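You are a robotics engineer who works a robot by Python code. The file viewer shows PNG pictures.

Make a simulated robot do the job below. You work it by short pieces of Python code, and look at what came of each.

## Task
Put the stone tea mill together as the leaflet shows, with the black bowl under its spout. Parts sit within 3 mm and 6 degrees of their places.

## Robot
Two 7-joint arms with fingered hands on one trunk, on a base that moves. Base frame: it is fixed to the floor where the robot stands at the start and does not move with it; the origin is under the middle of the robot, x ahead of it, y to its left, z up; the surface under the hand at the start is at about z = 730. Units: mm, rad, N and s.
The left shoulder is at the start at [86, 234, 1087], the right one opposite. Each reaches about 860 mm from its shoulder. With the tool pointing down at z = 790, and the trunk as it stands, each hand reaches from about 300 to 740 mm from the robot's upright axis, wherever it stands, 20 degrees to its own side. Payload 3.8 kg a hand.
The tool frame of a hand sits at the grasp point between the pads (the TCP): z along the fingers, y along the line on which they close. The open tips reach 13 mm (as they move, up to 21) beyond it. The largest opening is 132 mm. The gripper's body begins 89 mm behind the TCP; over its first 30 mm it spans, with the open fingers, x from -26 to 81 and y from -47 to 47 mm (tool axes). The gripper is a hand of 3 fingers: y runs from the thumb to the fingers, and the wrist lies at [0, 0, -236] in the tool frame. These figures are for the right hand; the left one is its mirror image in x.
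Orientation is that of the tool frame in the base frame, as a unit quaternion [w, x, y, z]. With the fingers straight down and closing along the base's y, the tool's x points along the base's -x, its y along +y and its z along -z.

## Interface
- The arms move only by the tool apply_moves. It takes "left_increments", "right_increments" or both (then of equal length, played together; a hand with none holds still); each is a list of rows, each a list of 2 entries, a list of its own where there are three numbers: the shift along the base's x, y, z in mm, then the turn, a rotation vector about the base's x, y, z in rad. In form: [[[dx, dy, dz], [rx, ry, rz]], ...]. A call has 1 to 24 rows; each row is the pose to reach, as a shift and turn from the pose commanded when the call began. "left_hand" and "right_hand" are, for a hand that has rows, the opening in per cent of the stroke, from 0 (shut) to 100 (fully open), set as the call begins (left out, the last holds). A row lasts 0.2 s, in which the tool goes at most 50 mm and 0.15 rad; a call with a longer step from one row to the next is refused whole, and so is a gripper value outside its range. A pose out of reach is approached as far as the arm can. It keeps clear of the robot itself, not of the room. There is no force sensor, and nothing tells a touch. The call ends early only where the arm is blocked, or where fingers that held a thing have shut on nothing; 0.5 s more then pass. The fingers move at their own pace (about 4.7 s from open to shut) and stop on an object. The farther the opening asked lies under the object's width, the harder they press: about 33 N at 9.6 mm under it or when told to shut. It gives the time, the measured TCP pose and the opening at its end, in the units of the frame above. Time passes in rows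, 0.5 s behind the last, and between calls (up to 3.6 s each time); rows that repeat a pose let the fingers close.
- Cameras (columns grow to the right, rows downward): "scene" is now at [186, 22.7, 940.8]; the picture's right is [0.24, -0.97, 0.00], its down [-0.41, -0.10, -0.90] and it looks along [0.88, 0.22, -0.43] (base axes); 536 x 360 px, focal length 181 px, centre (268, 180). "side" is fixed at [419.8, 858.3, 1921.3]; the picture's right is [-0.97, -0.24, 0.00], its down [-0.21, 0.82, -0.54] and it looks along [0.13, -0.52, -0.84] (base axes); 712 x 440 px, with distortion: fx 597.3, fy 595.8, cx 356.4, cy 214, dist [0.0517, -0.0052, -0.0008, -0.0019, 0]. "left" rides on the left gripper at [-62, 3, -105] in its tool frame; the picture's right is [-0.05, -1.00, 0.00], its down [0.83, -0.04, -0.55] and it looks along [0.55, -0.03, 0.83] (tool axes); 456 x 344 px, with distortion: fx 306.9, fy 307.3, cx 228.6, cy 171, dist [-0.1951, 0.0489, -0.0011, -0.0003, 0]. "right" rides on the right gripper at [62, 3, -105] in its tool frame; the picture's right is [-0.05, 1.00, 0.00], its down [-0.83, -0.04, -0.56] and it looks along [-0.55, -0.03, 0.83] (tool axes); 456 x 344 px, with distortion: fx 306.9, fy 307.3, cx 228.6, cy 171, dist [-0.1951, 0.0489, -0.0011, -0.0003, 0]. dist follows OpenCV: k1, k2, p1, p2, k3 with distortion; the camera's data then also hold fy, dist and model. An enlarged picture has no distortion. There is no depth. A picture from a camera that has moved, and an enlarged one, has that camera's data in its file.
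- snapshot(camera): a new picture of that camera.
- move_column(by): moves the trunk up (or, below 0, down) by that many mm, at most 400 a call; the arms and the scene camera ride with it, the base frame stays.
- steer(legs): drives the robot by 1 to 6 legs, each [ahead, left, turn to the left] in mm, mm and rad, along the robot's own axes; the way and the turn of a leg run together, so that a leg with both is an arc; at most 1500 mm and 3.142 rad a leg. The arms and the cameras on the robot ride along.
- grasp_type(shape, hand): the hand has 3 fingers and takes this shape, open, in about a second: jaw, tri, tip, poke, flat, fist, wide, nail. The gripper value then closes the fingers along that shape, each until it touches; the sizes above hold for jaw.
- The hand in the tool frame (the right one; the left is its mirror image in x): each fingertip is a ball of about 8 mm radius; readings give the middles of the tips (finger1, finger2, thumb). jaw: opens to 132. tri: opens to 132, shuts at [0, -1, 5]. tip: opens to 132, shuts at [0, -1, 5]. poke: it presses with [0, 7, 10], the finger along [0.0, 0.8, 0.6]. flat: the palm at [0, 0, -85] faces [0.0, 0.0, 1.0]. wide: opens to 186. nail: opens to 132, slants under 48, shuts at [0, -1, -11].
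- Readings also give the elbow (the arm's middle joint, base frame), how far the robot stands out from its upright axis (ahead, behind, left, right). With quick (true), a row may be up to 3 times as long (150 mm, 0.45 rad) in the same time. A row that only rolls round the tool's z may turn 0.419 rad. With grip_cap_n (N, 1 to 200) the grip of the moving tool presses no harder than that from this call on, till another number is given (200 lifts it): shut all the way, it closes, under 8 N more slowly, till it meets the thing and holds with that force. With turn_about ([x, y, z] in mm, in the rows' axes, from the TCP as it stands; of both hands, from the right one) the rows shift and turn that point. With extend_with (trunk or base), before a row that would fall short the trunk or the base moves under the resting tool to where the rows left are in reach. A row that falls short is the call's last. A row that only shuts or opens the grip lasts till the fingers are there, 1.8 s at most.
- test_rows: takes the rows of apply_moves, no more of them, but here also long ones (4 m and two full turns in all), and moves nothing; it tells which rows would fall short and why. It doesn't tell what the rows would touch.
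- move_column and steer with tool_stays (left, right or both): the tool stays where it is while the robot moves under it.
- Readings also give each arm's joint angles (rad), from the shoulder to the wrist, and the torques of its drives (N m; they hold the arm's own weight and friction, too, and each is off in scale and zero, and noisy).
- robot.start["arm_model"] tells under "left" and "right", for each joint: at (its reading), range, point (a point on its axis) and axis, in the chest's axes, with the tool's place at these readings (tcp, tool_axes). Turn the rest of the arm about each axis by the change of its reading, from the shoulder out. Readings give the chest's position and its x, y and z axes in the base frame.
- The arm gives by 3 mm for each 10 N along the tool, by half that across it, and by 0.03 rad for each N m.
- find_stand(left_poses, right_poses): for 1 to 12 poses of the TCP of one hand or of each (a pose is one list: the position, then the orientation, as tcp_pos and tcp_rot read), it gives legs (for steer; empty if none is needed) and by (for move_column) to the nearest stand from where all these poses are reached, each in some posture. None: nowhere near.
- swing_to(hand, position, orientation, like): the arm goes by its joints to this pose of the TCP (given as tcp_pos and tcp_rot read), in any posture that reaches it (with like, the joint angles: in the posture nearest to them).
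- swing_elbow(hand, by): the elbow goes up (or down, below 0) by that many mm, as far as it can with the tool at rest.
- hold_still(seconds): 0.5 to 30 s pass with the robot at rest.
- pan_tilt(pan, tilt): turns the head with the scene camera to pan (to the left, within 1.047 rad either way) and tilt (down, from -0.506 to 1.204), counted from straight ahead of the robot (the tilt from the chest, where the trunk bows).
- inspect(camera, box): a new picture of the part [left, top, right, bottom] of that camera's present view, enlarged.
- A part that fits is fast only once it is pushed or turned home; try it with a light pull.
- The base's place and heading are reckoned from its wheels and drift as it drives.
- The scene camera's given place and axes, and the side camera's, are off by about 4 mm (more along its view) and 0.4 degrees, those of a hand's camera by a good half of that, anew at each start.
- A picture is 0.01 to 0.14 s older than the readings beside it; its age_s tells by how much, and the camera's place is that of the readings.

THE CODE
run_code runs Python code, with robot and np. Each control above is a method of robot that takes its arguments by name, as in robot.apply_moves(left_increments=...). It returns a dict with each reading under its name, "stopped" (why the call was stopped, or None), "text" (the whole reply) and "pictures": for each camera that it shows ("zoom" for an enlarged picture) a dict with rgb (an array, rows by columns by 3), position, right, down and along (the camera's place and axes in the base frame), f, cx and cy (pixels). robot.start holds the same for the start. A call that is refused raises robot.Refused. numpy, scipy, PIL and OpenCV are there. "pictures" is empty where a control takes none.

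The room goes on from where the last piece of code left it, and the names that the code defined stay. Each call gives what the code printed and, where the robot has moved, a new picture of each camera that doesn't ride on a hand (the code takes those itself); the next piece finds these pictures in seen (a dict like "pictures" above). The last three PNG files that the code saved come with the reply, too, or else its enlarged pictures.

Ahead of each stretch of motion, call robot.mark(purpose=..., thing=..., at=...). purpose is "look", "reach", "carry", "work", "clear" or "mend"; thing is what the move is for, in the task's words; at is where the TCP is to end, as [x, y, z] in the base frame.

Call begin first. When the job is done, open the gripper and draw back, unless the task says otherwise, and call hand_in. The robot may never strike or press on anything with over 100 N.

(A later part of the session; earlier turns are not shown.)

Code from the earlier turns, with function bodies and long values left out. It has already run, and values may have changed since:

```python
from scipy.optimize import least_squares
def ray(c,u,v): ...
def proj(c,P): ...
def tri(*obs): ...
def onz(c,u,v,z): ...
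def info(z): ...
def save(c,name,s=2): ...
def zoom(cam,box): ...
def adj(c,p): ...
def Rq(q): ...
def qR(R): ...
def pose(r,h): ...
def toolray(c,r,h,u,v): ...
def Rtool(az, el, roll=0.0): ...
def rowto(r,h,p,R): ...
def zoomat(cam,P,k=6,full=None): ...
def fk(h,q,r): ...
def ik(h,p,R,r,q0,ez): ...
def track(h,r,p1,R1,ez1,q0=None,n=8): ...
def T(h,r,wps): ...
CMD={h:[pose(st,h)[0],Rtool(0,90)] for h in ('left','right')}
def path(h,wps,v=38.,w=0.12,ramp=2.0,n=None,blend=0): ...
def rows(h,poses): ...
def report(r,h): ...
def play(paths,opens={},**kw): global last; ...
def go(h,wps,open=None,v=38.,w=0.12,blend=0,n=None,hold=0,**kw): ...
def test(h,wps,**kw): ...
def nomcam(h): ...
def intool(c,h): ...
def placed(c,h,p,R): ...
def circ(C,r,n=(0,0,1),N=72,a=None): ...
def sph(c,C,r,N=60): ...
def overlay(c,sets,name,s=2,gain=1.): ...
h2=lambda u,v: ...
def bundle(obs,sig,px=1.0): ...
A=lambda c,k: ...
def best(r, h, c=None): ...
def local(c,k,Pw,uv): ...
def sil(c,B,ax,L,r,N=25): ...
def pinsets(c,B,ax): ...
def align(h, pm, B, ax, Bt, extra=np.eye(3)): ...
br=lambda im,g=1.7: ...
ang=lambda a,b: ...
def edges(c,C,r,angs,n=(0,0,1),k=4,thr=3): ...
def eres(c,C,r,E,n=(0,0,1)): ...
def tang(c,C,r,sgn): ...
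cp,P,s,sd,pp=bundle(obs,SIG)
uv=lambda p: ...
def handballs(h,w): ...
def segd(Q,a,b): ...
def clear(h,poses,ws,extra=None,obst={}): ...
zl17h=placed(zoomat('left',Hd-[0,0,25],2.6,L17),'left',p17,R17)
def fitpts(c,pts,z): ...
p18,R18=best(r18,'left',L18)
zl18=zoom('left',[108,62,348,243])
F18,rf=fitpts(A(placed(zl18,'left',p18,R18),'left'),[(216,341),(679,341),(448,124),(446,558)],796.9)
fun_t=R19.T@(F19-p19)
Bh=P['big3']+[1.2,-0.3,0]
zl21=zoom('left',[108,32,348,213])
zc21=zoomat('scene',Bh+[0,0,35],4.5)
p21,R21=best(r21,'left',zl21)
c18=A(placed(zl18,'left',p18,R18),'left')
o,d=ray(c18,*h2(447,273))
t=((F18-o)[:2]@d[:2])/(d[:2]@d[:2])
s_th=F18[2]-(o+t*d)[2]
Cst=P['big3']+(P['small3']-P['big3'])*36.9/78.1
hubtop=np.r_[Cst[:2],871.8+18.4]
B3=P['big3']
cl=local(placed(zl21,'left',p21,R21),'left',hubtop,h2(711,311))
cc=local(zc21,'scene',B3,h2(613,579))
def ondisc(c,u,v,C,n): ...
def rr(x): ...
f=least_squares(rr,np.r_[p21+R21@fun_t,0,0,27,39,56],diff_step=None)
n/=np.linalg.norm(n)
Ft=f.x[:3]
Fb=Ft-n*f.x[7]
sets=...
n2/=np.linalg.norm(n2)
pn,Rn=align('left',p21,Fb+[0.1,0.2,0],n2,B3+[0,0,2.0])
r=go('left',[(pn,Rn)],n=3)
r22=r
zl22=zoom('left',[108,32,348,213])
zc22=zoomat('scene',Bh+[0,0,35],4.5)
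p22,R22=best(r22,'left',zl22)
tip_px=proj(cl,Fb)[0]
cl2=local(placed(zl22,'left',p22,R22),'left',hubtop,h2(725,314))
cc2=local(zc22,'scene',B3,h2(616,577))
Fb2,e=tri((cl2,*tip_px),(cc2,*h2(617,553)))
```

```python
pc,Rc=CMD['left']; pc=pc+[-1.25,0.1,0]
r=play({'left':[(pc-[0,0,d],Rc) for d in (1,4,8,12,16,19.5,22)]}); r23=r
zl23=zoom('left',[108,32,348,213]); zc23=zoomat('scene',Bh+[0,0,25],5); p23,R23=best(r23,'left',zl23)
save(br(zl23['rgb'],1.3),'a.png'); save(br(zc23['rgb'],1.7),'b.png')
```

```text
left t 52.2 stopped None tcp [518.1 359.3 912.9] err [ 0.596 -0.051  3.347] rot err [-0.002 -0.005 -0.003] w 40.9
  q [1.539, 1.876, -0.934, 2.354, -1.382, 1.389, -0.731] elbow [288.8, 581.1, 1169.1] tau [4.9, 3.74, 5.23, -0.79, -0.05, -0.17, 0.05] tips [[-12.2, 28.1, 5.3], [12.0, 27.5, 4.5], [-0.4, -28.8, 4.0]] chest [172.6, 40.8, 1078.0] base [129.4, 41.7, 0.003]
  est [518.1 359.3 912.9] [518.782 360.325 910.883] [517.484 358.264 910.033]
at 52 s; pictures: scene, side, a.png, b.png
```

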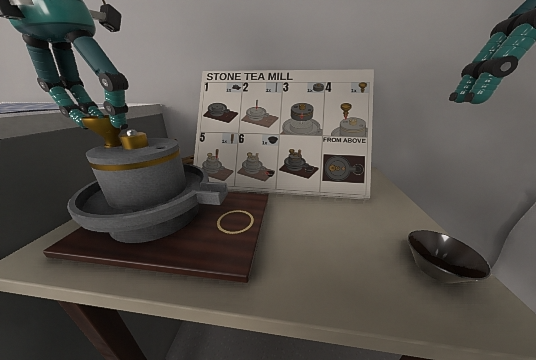

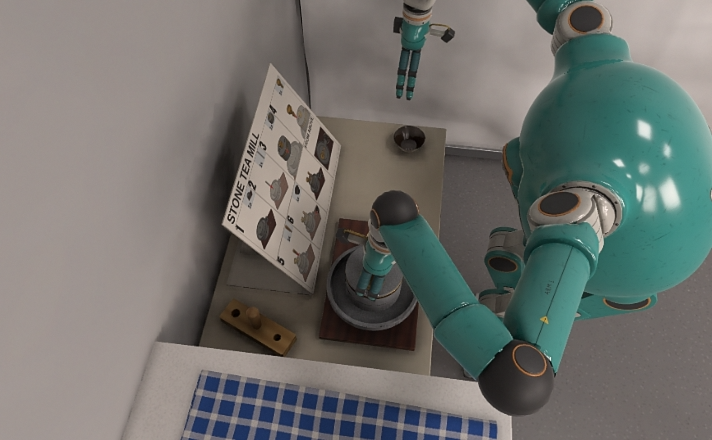

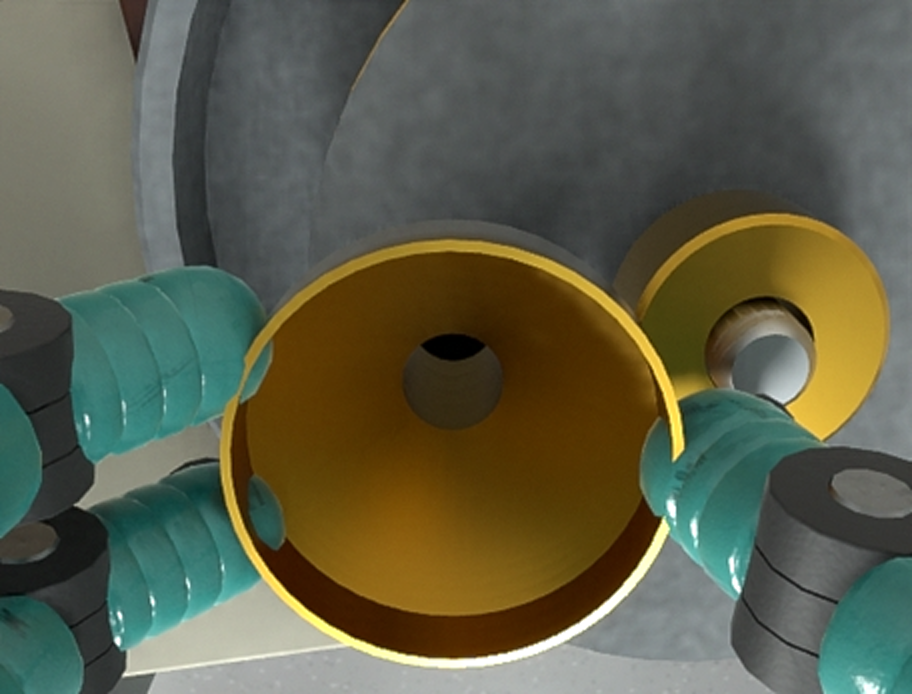

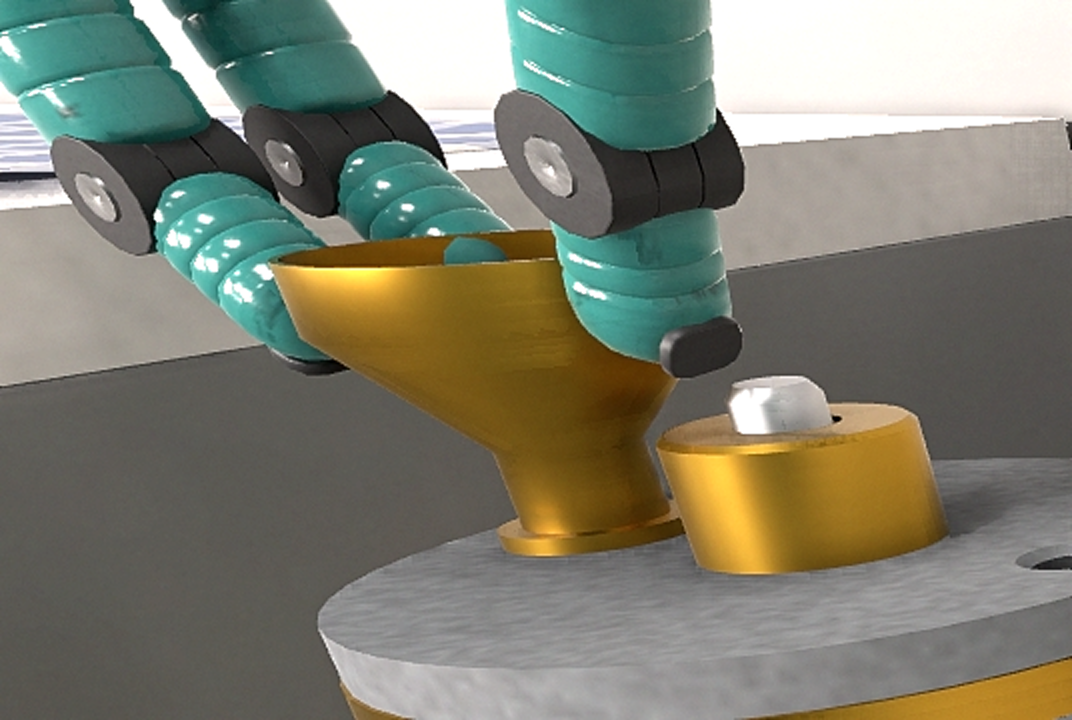

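```python
pc,Rc=CMD['left']; Gh=Rtool(-5,90)
Hq,rh=fitpts(A(zl17h,'left'),[(310,425),(560,425),(435,540),(345,505),(525,505)],824.); print(Hq,rh)
hv=np.array([Hq[0]-0.8,Hq[1]-1.5,858.])
wh=[(pc+[6,2,48],Rc),([640,420,935],Gh),(hv,Gh)]
clear('left',path('left',wh+[(hv-[0,0,42],Gh)],v=26,blend=1.2),50,None,{'handle':([738.7,448.5,760],[738.7,448.5,820],12.5)})
robot.mark(purpose='clear',thing='funnel',at=[float(x) for x in wh[0][0]])
r=play({'left':[(pc+[0,0,d],Rc) for d in (2.5,3,3,5,14,28,42)]},{'left':60})
robot.mark(purpose='reach',thing='handle',at=[739,447,817])
r=go('left',[([600,398,950],Gh),([715,445,890],Gh),(hv,Gh)],v=28,blend=1.3,open=42); r24=r
L24=robot.snapshot(camera='left')['pictures']['left']; p24,R24=best(r24,'left',L24); zl24=zoom('left',[108,32,348,213]); zc24=zoomat('scene',[560,360,880],2.7)
overlay(A(placed(zl24,'left',p24,R24),'left'),[circ(Hq,rh),circ(Hq*[1,1,0]+[0,0,759],10)],'a.png',gain=1.4); save(br(zc24['rgb'],1.7),'b.png')
```

```text
[740.004 448.637 824.   ] 12.063405595653467
x y z leaflet wall counter handle
[[518. 360. 916. 183. 290. 113. 210.]
 [521. 360. 934. 189. 287. 118. 215.]
 [531. 365. 948. 188. 276. 119. 213.]
 [548. 373. 953. 178. 256. 115. 200.]
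 [569. 384. 949. 161. 231. 106. 178.]
 [591. 396. 944. 139. 205.  96. 157.]
 [614. 407. 940. 118. 179.  87. 138.]
 [635. 416. 933.  99. 155.  78. 118.]
 [655. 424. 922.  81. 133.  70.  97.]
 [675. 430. 908.  65. 113.  63.  75.]
 [694. 435. 893.  48.  93.  56.  54.]
 [714. 440. 878.  34.  73.  49.  37.]
 [729. 444. 861.  26.  57.  46.  24.]
 [738. 447. 841.  23.  47.  45.  15.]
 [739. 447. 822.  25.  47.  45.  12.]
 [739. 447. 816.  26.  47.  45.  12.]]
left t 54.0 stopped None tcp [518.1 359.5 953. ] err [0.596 0.149 1.447] rot err [-0.001  0.001 -0.003] w 59.3
  q [1.602, 1.887, -0.862, 2.314, -1.278, 1.492, -0.756] elbow [282.5, 579.5, 1175.6] tau [6.95, 3.84, 7.42, -1.72, -0.08, -0.09, -0.05] tips [[-11.5, 37.5, 4.5], [11.6, 37.9, 5.2], [-0.8, -39.4, 4.3]] chest [172.9, 41.0, 1077.9] base [129.4, 41.8, 0.003]
left t 56.9 stopped None tcp [739.9 446.3 858.3] err [ 0.696 -0.837  0.3  ] rot err [ 0.     0.004 -0.005] w 42.0
  q [1.644, 1.258, -1.042, 1.176, -1.59, 1.618, -1.363] elbow [447.9, 507.1, 1083.7] tau [14.85, 6.23, 8.38, 0.21, -0.04, -0.18, 0.03] tips [[-12.2, 28.1, 4.1], [12.3, 28.8, 5.5], [-0.3, -29.2, 4.5]] chest [172.8, 41.0, 1078.4] base [129.4, 41.8, 0.003]
  est [739.9 446.3 858.3] [739.439 447.45  857.167] [738.603 446.064 857.953]
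at 57 s; pictures: scene, side, a.png, b.png
```

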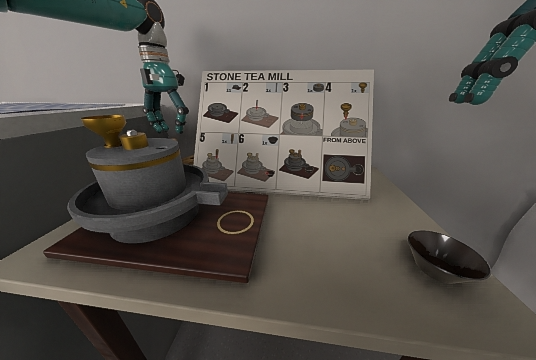

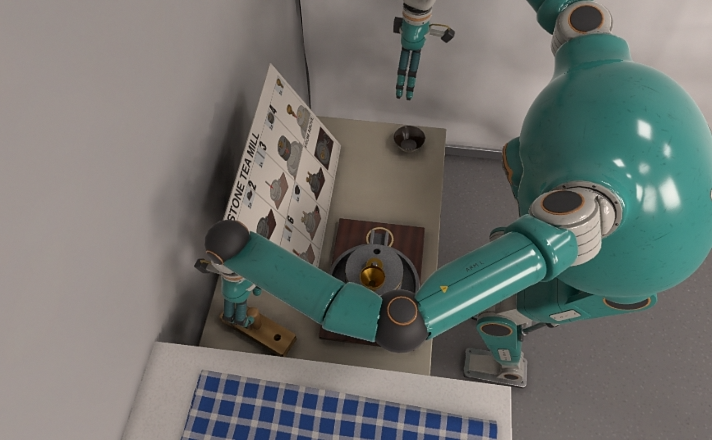

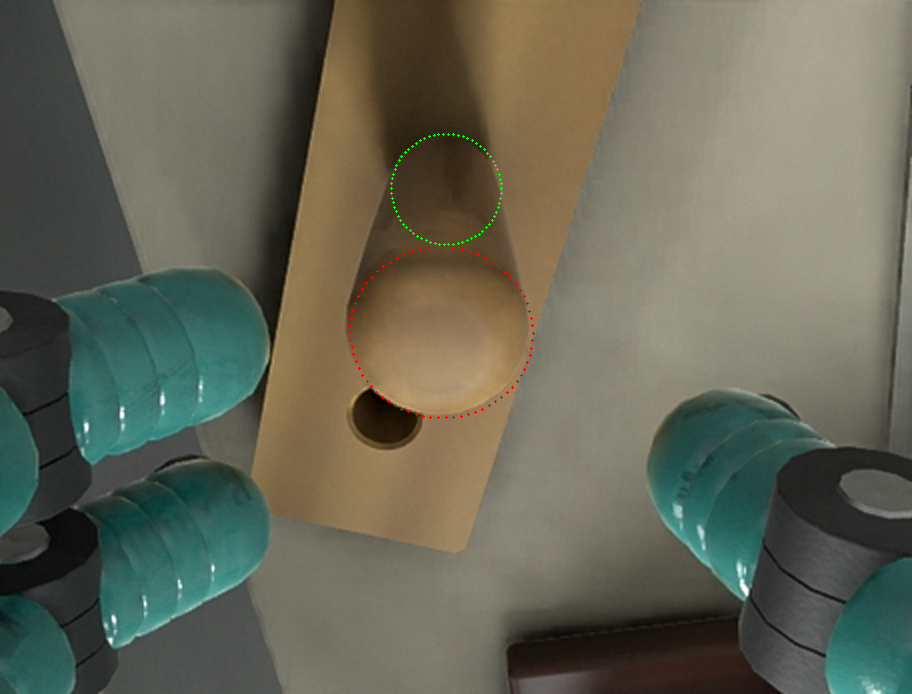

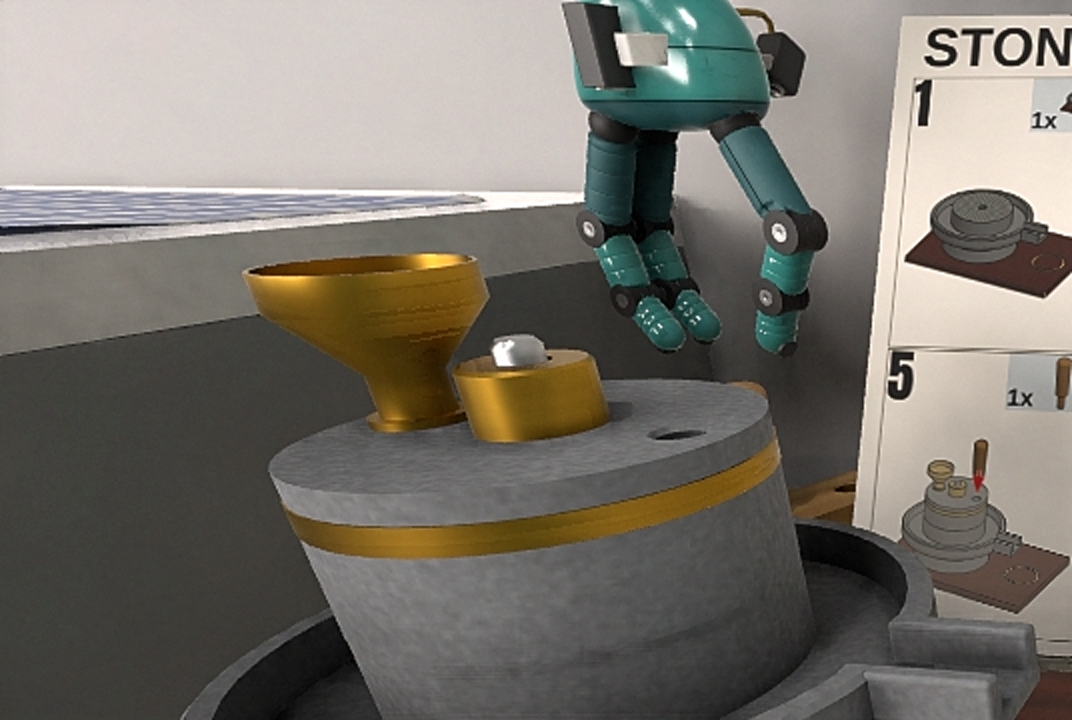

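```python
r=go('left',[(CMD['left'][0]+[0.3,0.7,-42],Gh)],v=14,open=34); r25=r
zl25=zoom('left',[108,32,348,213]); p25,R25=best(r25,'left',zl25)
overlay(A(placed(zl25,'left',p25,R25),'left'),[circ(Hq,rh),circ(Hq*[1,1,0]+[0,0,759],10),circ((p25+R25@[0,1.7,0])*[1,1,0]+[0,0,824],rh)],'a.png',gain=1.4)
```

```text
left t 58.5 stopped None tcp [740.7 446.4 814.7] err [ 1.196 -1.437 -1.3  ] rot err [ 0.     0.004 -0.005] w 33.3
  q [1.593, 1.234, -1.089, 1.161, -1.59, 1.525, -1.37] elbow [448.5, 500.5, 1068.6] tau [14.81, 5.88, 8.33, -0.18, -0.05, -0.16, -0.09] tips [[-12.6, 25.5, 4.8], [12.7, 24.9, 4.3], [0.0, -25.8, 3.7]] chest [173.2, 38.5, 1080.6] base [129.4, 41.8, 0.003]
  est [740.7 446.4 814.7] [740.607 445.65  815.517] [740.14  446.024 817.49 ]
at 58 s; pictures: scene, side, a.png
```

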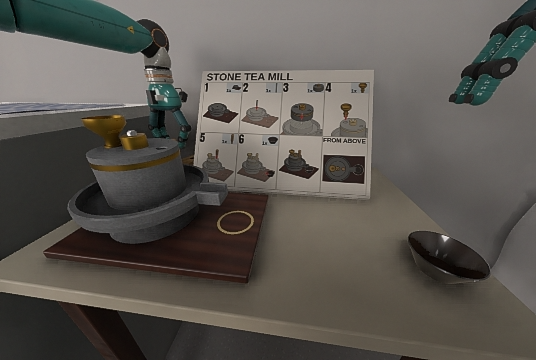

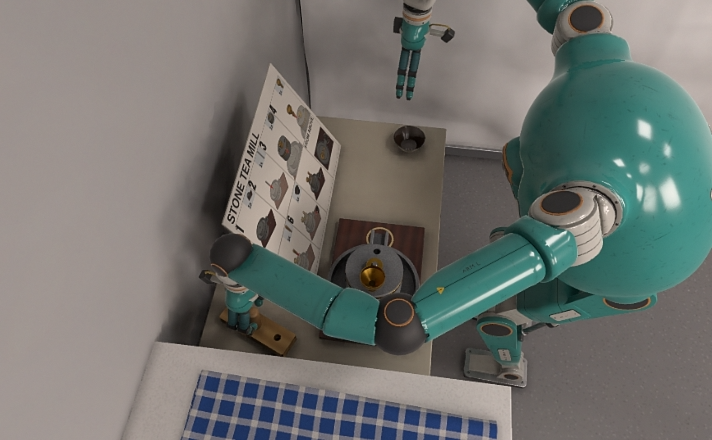

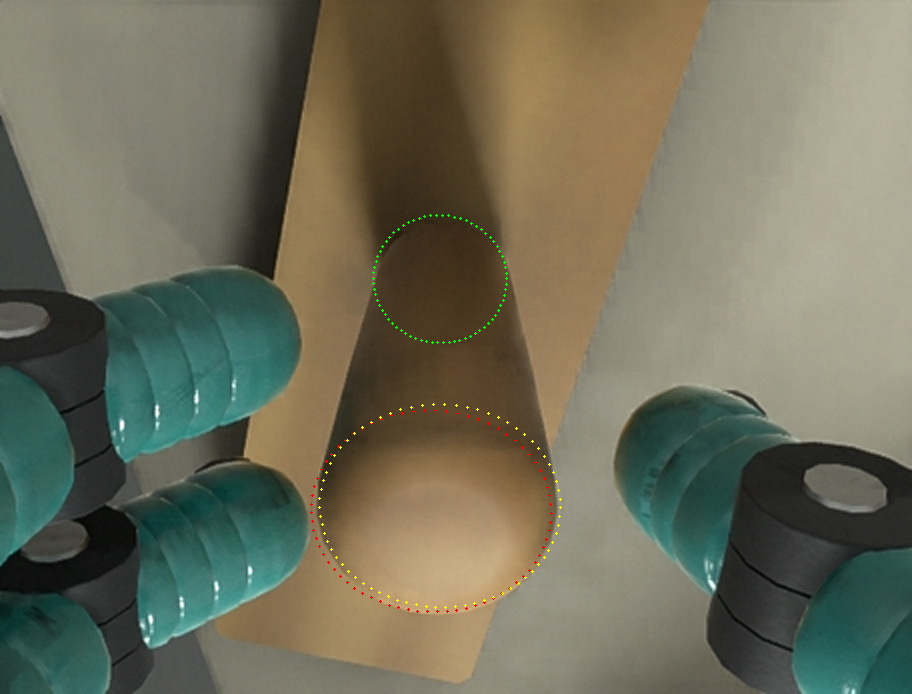

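```python
r=go('left',[(CMD['left'][0]+[-0.6,0.5,0],Gh)],n=1,hold=4,open=0,grip_cap_n=10); r26=r
zl26=zoom('left',[108,32,348,213]); p26,R26=best(r26,'left',zl26)
if r['left_gripper_width']>9:
    robot.mark(purpose='carry',thing='handle into the upper stone',at=[528,280,929])
    pc=CMD['left'][0]
    r=play({'left':[(pc+[0,0,d],Gh) for d in (2,6,11,16,22,29)]}); r27=r
    zl27=zoom('left',[108,32,348,213]); save(br(np.hstack([zl26['rgb'],zl27['rgb']]),1.5),'a.png'); zs27=zoomat('side',[740,448,780]); save(br(zs27['rgb']),'b.png',1)
else: save(br(zl26['rgb'],1.5),'a.png')
```

```text
left t 60.7 stopped None tcp [740.4 448.4 815.5] err [ 1.496  0.063 -0.5  ] rot err [ 0.     0.002 -0.005] w 16.3
  q [1.593, 1.236, -1.087, 1.161, -1.59, 1.524, -1.372] elbow [448.5, 500.5, 1068.6] tau [15.35, 6.28, 8.29, -0.01, 0.0, -0.09, -0.02] tips [[-12.1, 14.5, 5.1], [12.3, 16.1, 5.4], [0.6, -15.9, 4.0]] chest [173.3, 38.6, 1080.5] base [129.4, 41.8, 0.003]
  est [740.4 448.4 815.5] [741.125 446.437 816.377] [740.754 446.921 815.922]
left t 62.3 stopped None tcp [739.6 448.8 846.1] err [0.696 0.463 1.1  ] rot err [ 0.     0.002 -0.005] w 15.7
  q [1.635, 1.258, -1.075, 1.173, -1.58, 1.58, -1.37] elbow [444.4, 507.5, 1080.1] tau [15.5, 5.97, 8.29, -0.25, 0.04, -0.03, -0.08] tips [[-12.1, 14.5, 5.1], [12.3, 16.1, 5.4], [0.6, -15.9, 4.0]] chest [173.3, 38.6, 1080.6] base [129.4, 41.8, 0.003]
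at 62 s; pictures: scene, side, a.png, b.png
```

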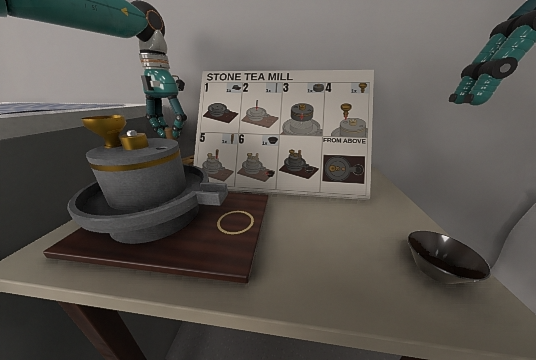

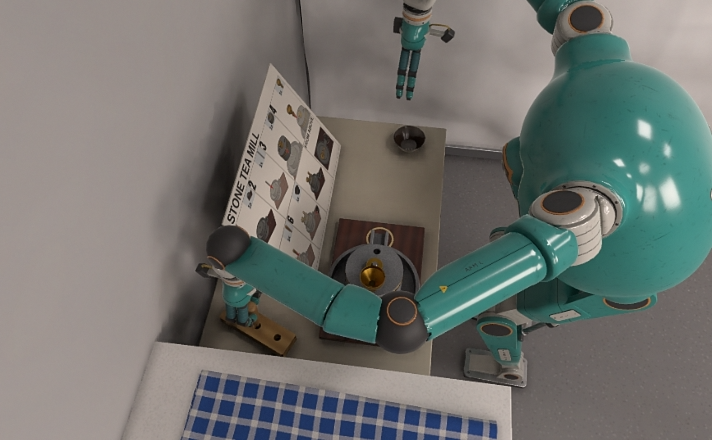

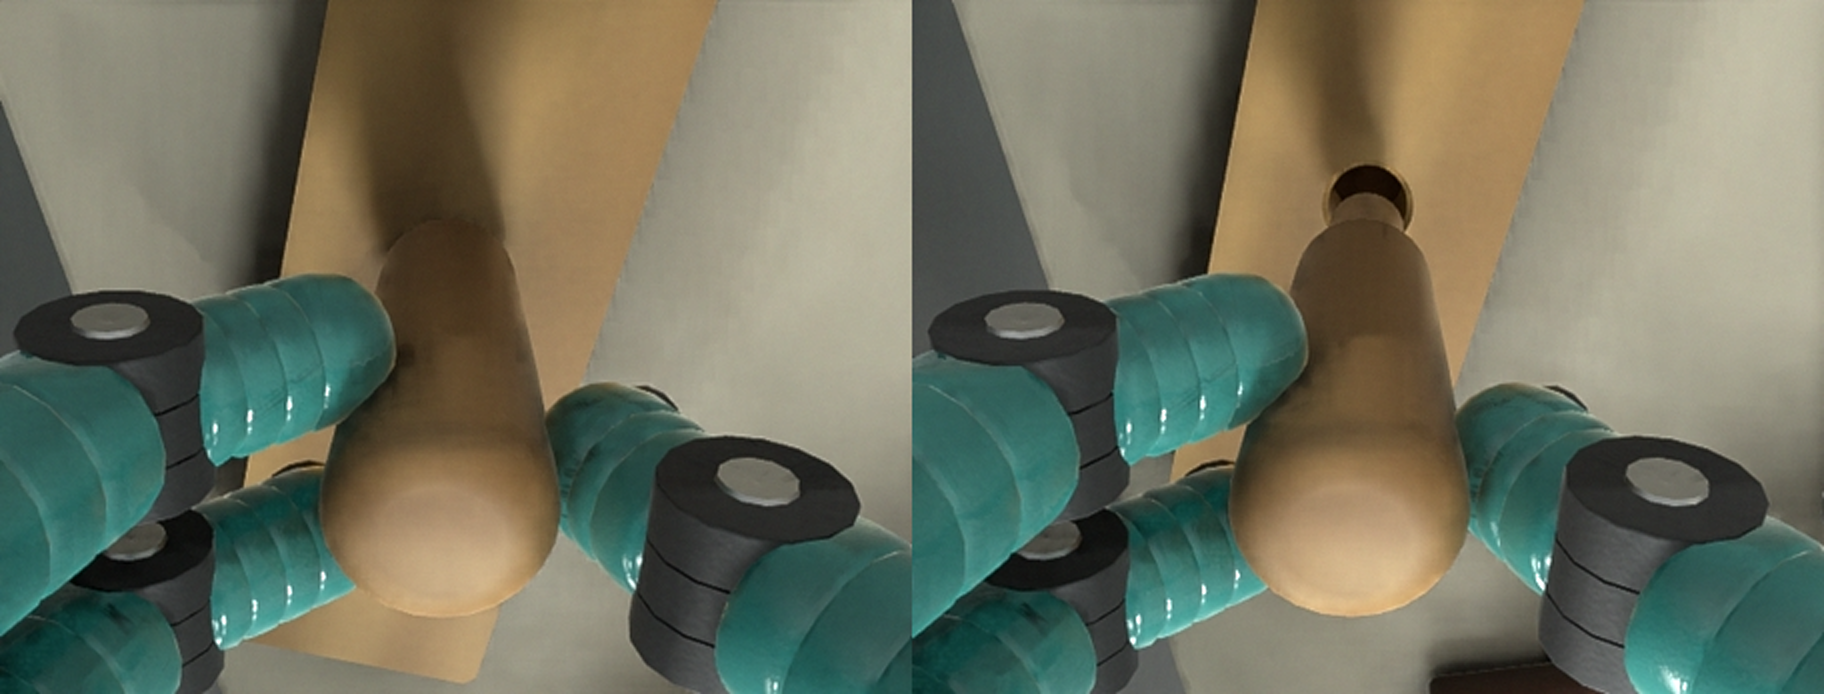

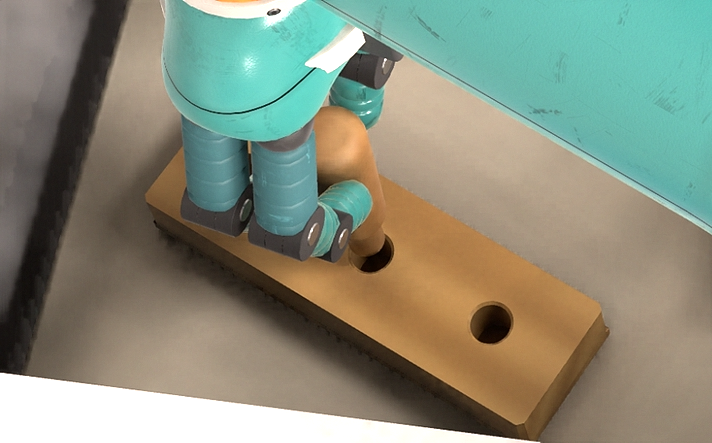

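```python
S3=P['small3']; tg=np.r_[S3[:2],962]-Gh@np.array([0,1.5,0])+[-0.2,0.4,0]
wc=[([700,440,920],Gh),([605,315,976],Gh),(tg,Gh)]
hb=np.array([[0,1.5,z,q] for z,q in ((0,12),(20,12),(40,11),(55,10),(73,7))])
ps=path('left',wc,v=26,blend=1.5)
clear('left',ps,16,hb,{'funnel':([519,359,900],[519,359,901],28),'hub':([522,322,875],[522,322,885],18)}); t=test('left',wc+[(tg-[0,0,34],Gh)]); print(t)
if t.startswith('every'):
    r=play({'left':ps}); r28=r
    zl28=zoom('left',[108,32,348,213]); zl28b=zoom('left',[190,50,270,110]); zc28=zoomat('scene',S3+[0,0,45],3.5); zs28=zoomat('side',S3+[0,0,30]); p28,R28=best(r28,'left',zl28)
    save(br(np.hstack([zl28['rgb'],zl28b['rgb']]),1.4),'a.png'); save(br(zc28['rgb'],1.7),'b.png'); save(br(zs28['rgb'],1.7),'c.png')
```

```text
x y z leaflet wall counter funnel hub
[[736. 448. 850.  29.  50.  48. 176. 193.]
 [728. 446. 867.  33.  58.  49. 168. 186.]
 [717. 443. 888.  43.  70.  53. 159. 179.]
 [705. 438. 906.  53.  82.  64. 150. 171.]
 [693. 427. 921.  59.  95.  79. 139. 160.]
 [679. 413. 932.  63. 110.  95. 126. 147.]
 [666. 395. 940.  60. 126. 113. 112. 132.]
 [652. 377. 948.  64. 142. 132.  96. 114.]
 [638. 359. 956.  76. 157. 150.  81.  95.]
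 [624. 341. 964.  92. 173. 168.  69.  79.]
 [609. 325. 970. 109. 191. 183.  58.  63.]
 [591. 311. 971. 127. 210. 194.  49.  46.]
 [570. 299. 970. 145. 232. 202.  41.  29.]
 [549. 289. 966. 163. 254. 206.  37.  17.]
 [533. 282. 963. 176. 271. 210.  39.  15.]
 [527. 280. 962. 181. 277. 211.  40.  16.]]
every row is in reach
left t 65.8 stopped None tcp [529.1 279.  964.2] err [ 1.93 -0.72  2.2 ] rot err [ 0.002 -0.002 -0.005] w 15.7
  q [1.792, 1.503, -0.913, 2.217, -1.244, 1.728, -0.466] elbow [394.7, 539.2, 1144.8] tau [10.26, 3.53, 7.9, -1.46, 0.1, -0.07, -0.11] tips [[-12.1, 14.5, 5.1], [12.3, 16.1, 5.4], [0.6, -15.9, 4.0]] chest [173.4, 38.5, 1080.1] base [129.4, 41.8, 0.003]
  est [529.1 279.  964.2] [528.648 277.751 964.038] [527.49  278.687 964.666]
at 66 s; pictures: scene, side, a.png, b.png, c.png
```

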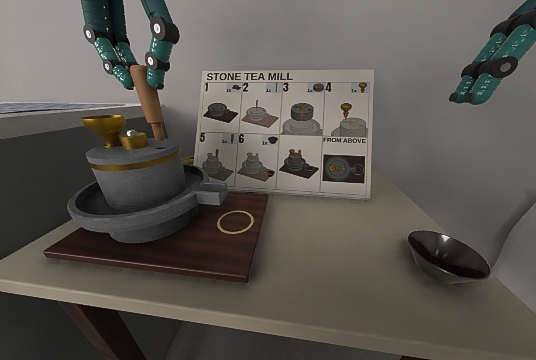

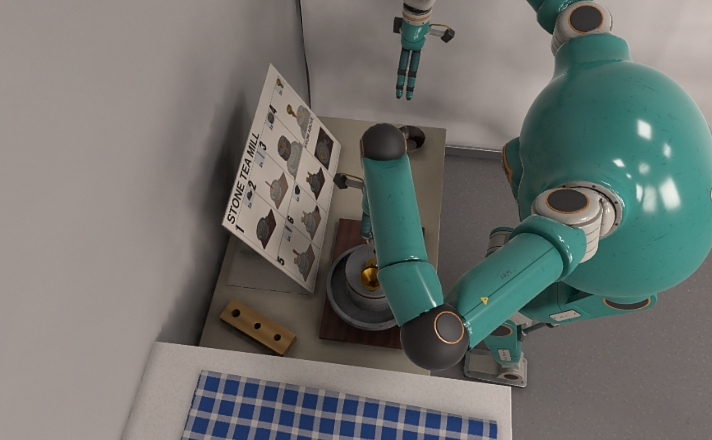

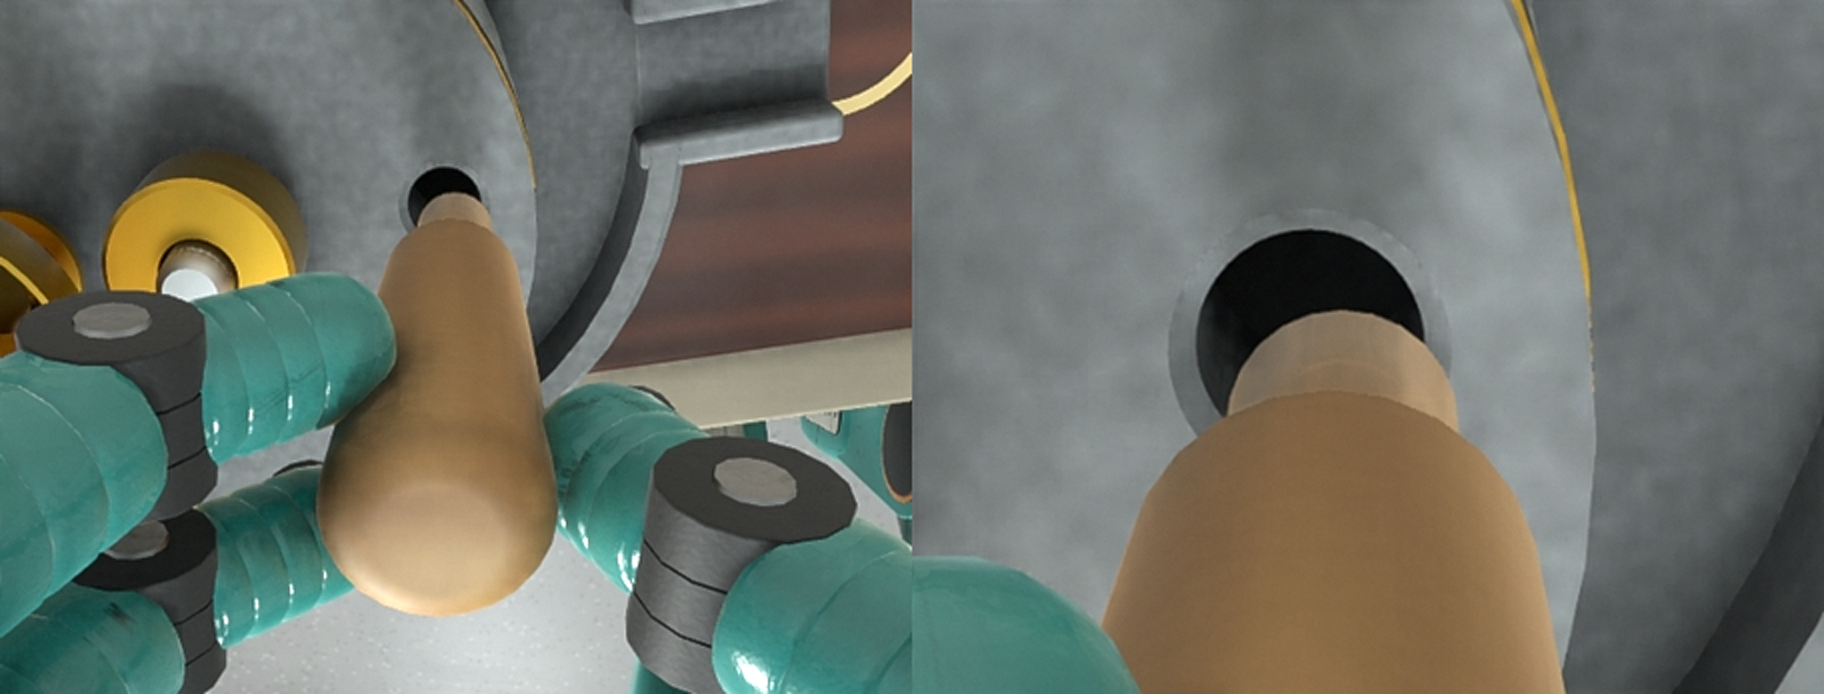

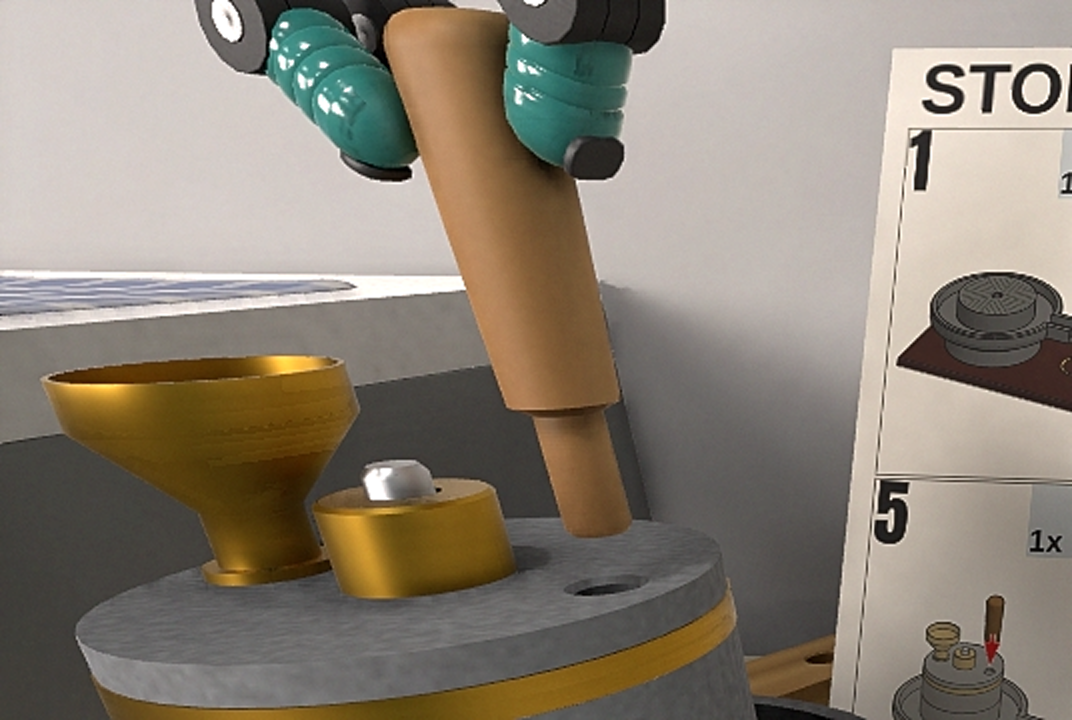

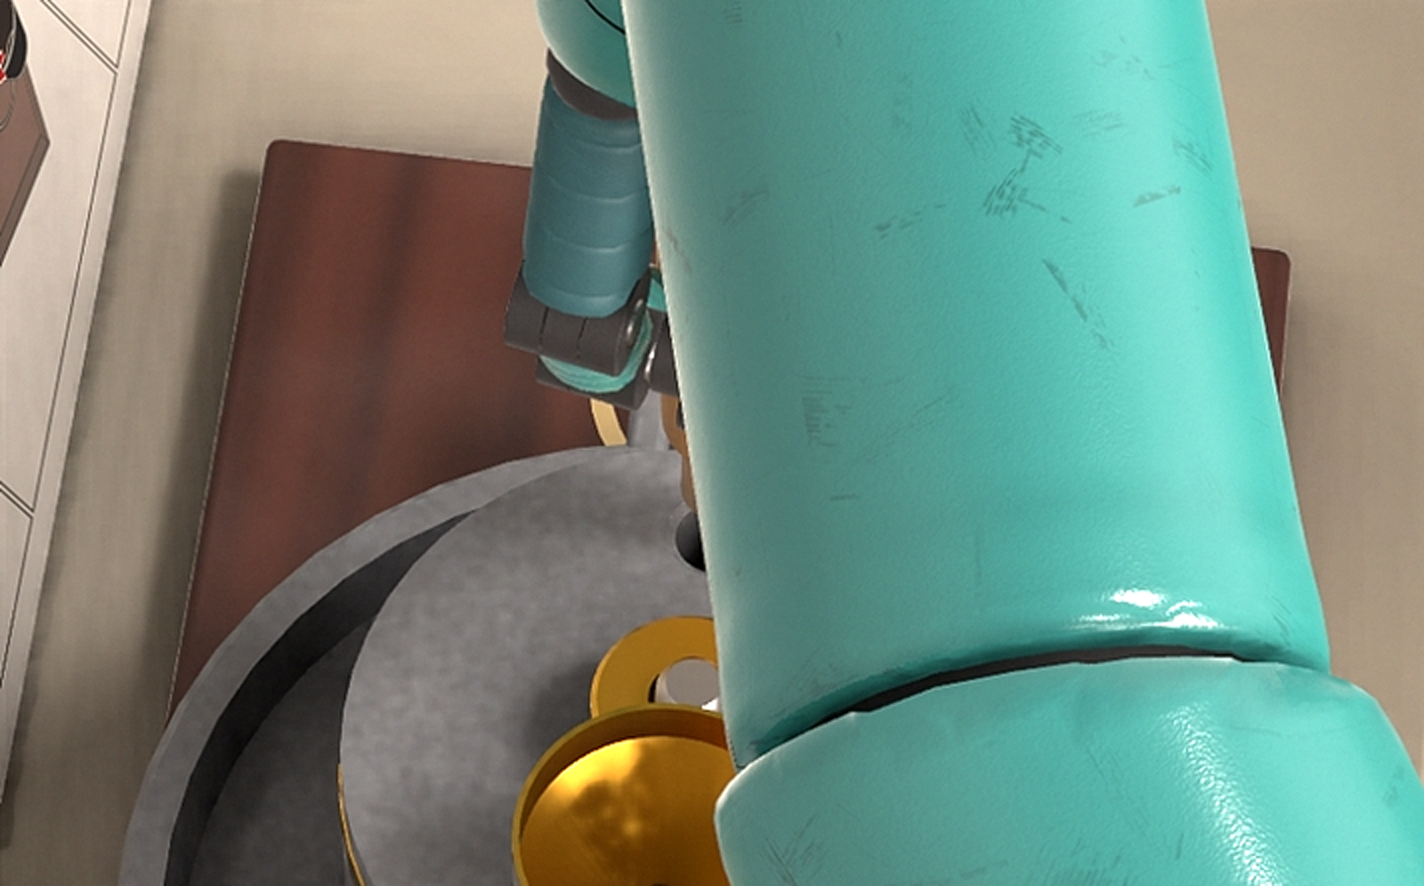

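```python
c0=A(placed(zl28b,'left',p28,R28),'left'); Hh,rh_=fitpts(c0,[(256,345),(540,350),(398,208),(300,245),(497,250)],871.7); print(Hh,rh_)
cc=local(zc28,'scene',Hh,h2(608,585))
Tb,rt=fitpts(c0,[(431,310),(318,405),(544,405),(350,341),(512,341)],884); print(Tb,rt)
Bt,e=tri((c0,*proj(c0,Tb)[0]),(cc,*h2(596,521))); print('tenon',Bt-Hh,e)
Sh,rs=fitpts(c0,[(424,391),(232,500),(605,500),(300,427),(550,432)],904); print(Sh,rs)
Sh,e=tri((c0,*proj(c0,Sh)[0]),(cc,*h2(562,404))); print('shoulder',Sh-Hh,e)
c1=A(placed(zl28,'left',p28,R28),'left'); Tt,rtt=fitpts(c1,[(318,510),(557,510),(437,615),(352,585),(522,585)],p28[2]+8.0); print('top',Tt-Hh,rtt)
axh=(Tt-Bt)/np.linalg.norm(Tt-Bt); print(np.degrees(axh[:2]))
overlay(cc,[circ(Bt,6,axh,30),circ(Sh,10,axh,30),circ(Tt,12.05,axh,30),circ(Hh,8,N=30)],'a.png',gain=1.7)
```

```text
[528.479 280.815 871.7  ] 8.17822094836603
scene shift px [3.638 1.657]
[528.269 278.858 884.   ] 6.24955919497288
tenon [-0.07  -1.705 13.591] [0.38, 0.38]
[526.001 279.456 904.   ] 10.471033180061436
shoulder [-0.9   -1.302 36.904] [0.23, 0.23]
top [ -1.089  -0.332 100.601] 12.064441891815985
[-0.671  0.904]
at 66 s; pictures: a.png
```

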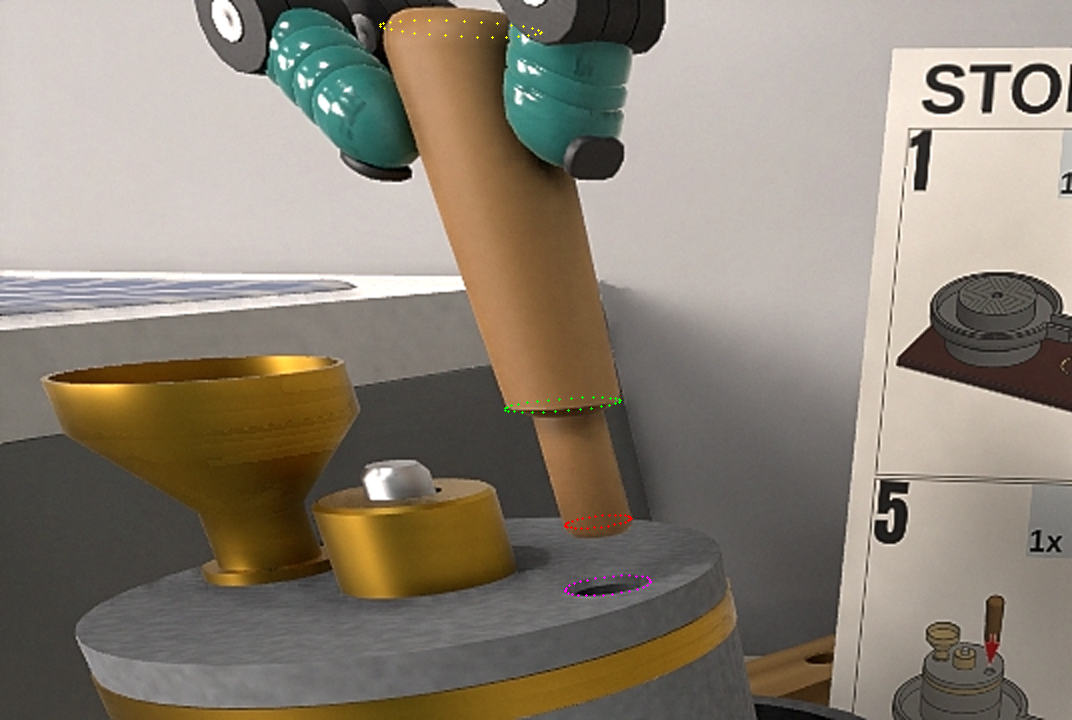

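```python
axh=np.array([-0.007,0.016,1]);axh/=np.linalg.norm(axh)
pn,Rn=align('left',p28,Bt,axh,Hh+[0,0,3.0]); print(pn-CMD['left'][0])
r=go('left',[(pn,Rn)],n=3); r29=r
zl29b=zoom('left',[190,50,270,110]); zc29=zoomat('scene',S3+[0,0,20],6); p29,R29=best(r29,'left',zl29b)
save(br(zl29b['rgb'],1.4),'a.png'); save(br(zc29['rgb'],1.7),'b.png')
```

```text
[  0.623   0.441 -10.613]
left t 66.9 stopped None tcp [528.9 279.9 951.1] err [ 1.107 -0.261 -0.287] rot err [ 0.    -0.002 -0.003] w 15.7
  q [1.772, 1.492, -0.929, 2.225, -1.272, 1.721, -0.463] elbow [396.1, 540.8, 1138.9] tau [10.31, 3.73, 7.9, -0.98, -0.11, -0.15, 0.02] tips [[-12.1, 14.5, 5.1], [12.3, 16.1, 5.4], [0.6, -15.9, 4.0]] chest [172.0, 39.3, 1079.8] base [129.4, 41.7, 0.003]
  est [528.9 279.9 951.1] [527.372 279.225 951.51 ] [529.477 279.423 952.296]
at 67 s; pictures: scene, side, a.png, b.png
```

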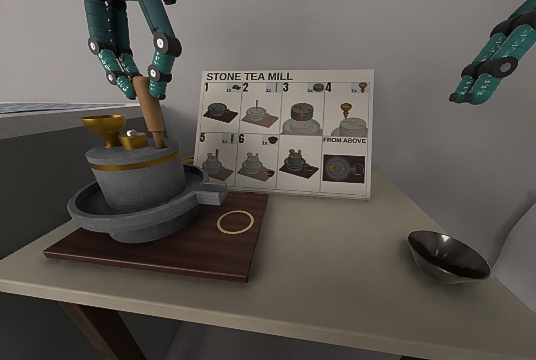

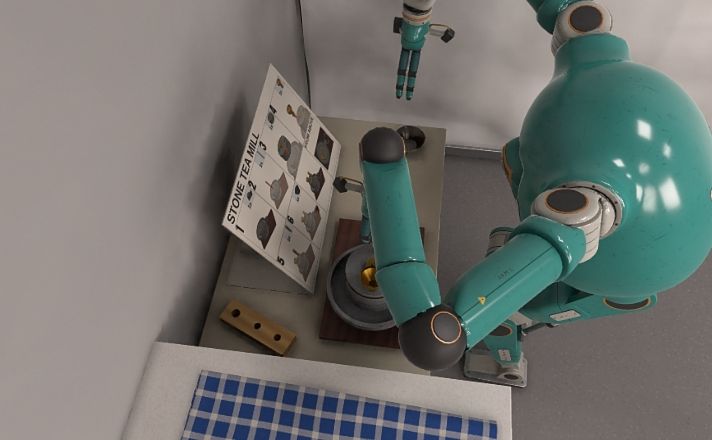

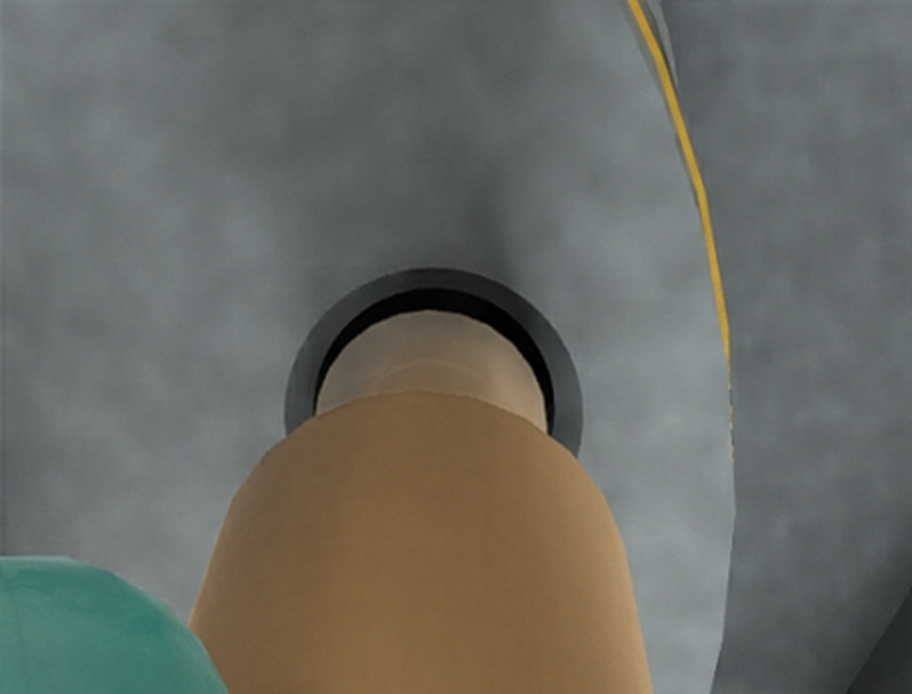

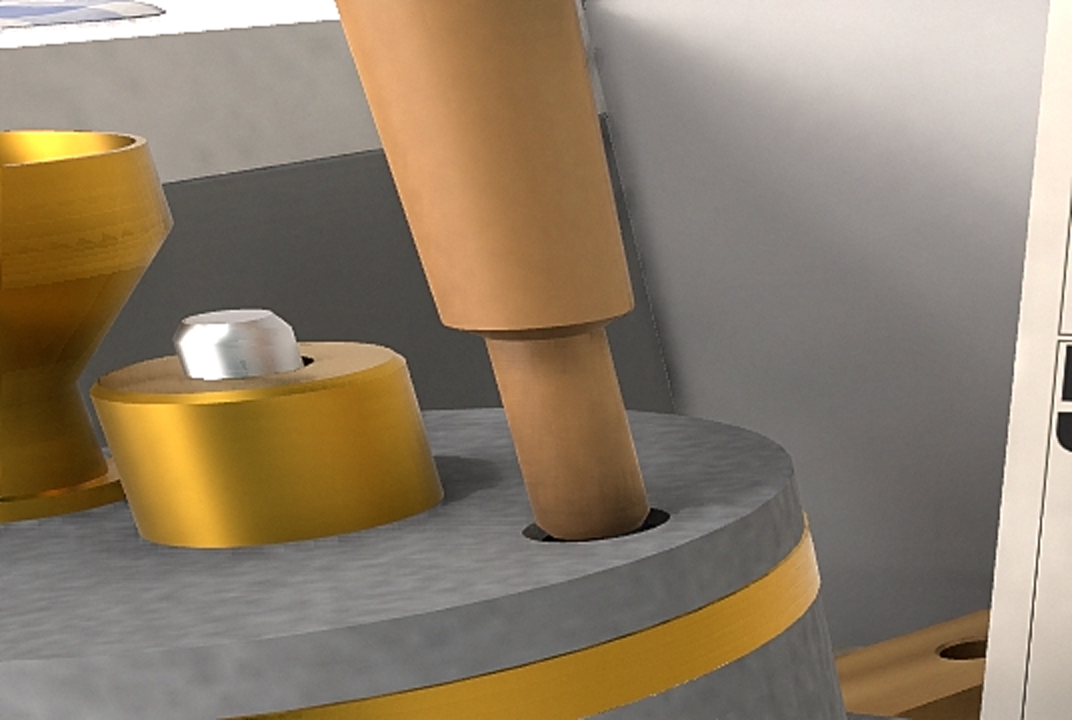

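```python
pc,Rc=CMD['left']; pc=pc+[0.3,-0.1,0]
robot.mark(purpose='work',thing='handle, pressed home in the upper stone',at=[528,280,927])
r=play({'left':[(pc-[0,0,d],Rc) for d in (3,8,13,18,22,25,27)]}); r30=r
zl30=zoom('left',[108,32,348,213]); zc30=zoomat('scene',S3+[0,0,30],4.5); p30,R30=best(r30,'left',zl30)
save(br(np.hstack([zl28['rgb'],zl30['rgb']]),1.4),'a.png'); save(br(zc30['rgb'],1.7),'b.png')
zleaf=zoom('scene',[232,135,322,195]); save(br(zleaf['rgb'],1.7),'c.png',3)
```

```text
left t 68.5 stopped None tcp [528.6 277.8 927.4] err [ 0.507 -2.261  3.013] rot err [-0.002 -0.002 -0.003] w 16.3
  q [1.719, 1.484, -0.946, 2.244, -1.332, 1.677, -0.457] elbow [397.7, 543.0, 1130.7] tau [8.42, 2.73, 5.29, -0.52, -0.04, -0.18, 0.01] tips [[-12.1, 14.5, 5.1], [12.3, 16.1, 5.4], [0.1, -15.4, 2.5]] chest [171.5, 39.2, 1080.0] base [129.4, 41.8, 0.003]
  est [528.6 277.8 927.4] [529.124 278.148 928.414] [529.543 278.047 927.99 ]
at 69 s; pictures: scene, side, a.png, b.png, c.png
```

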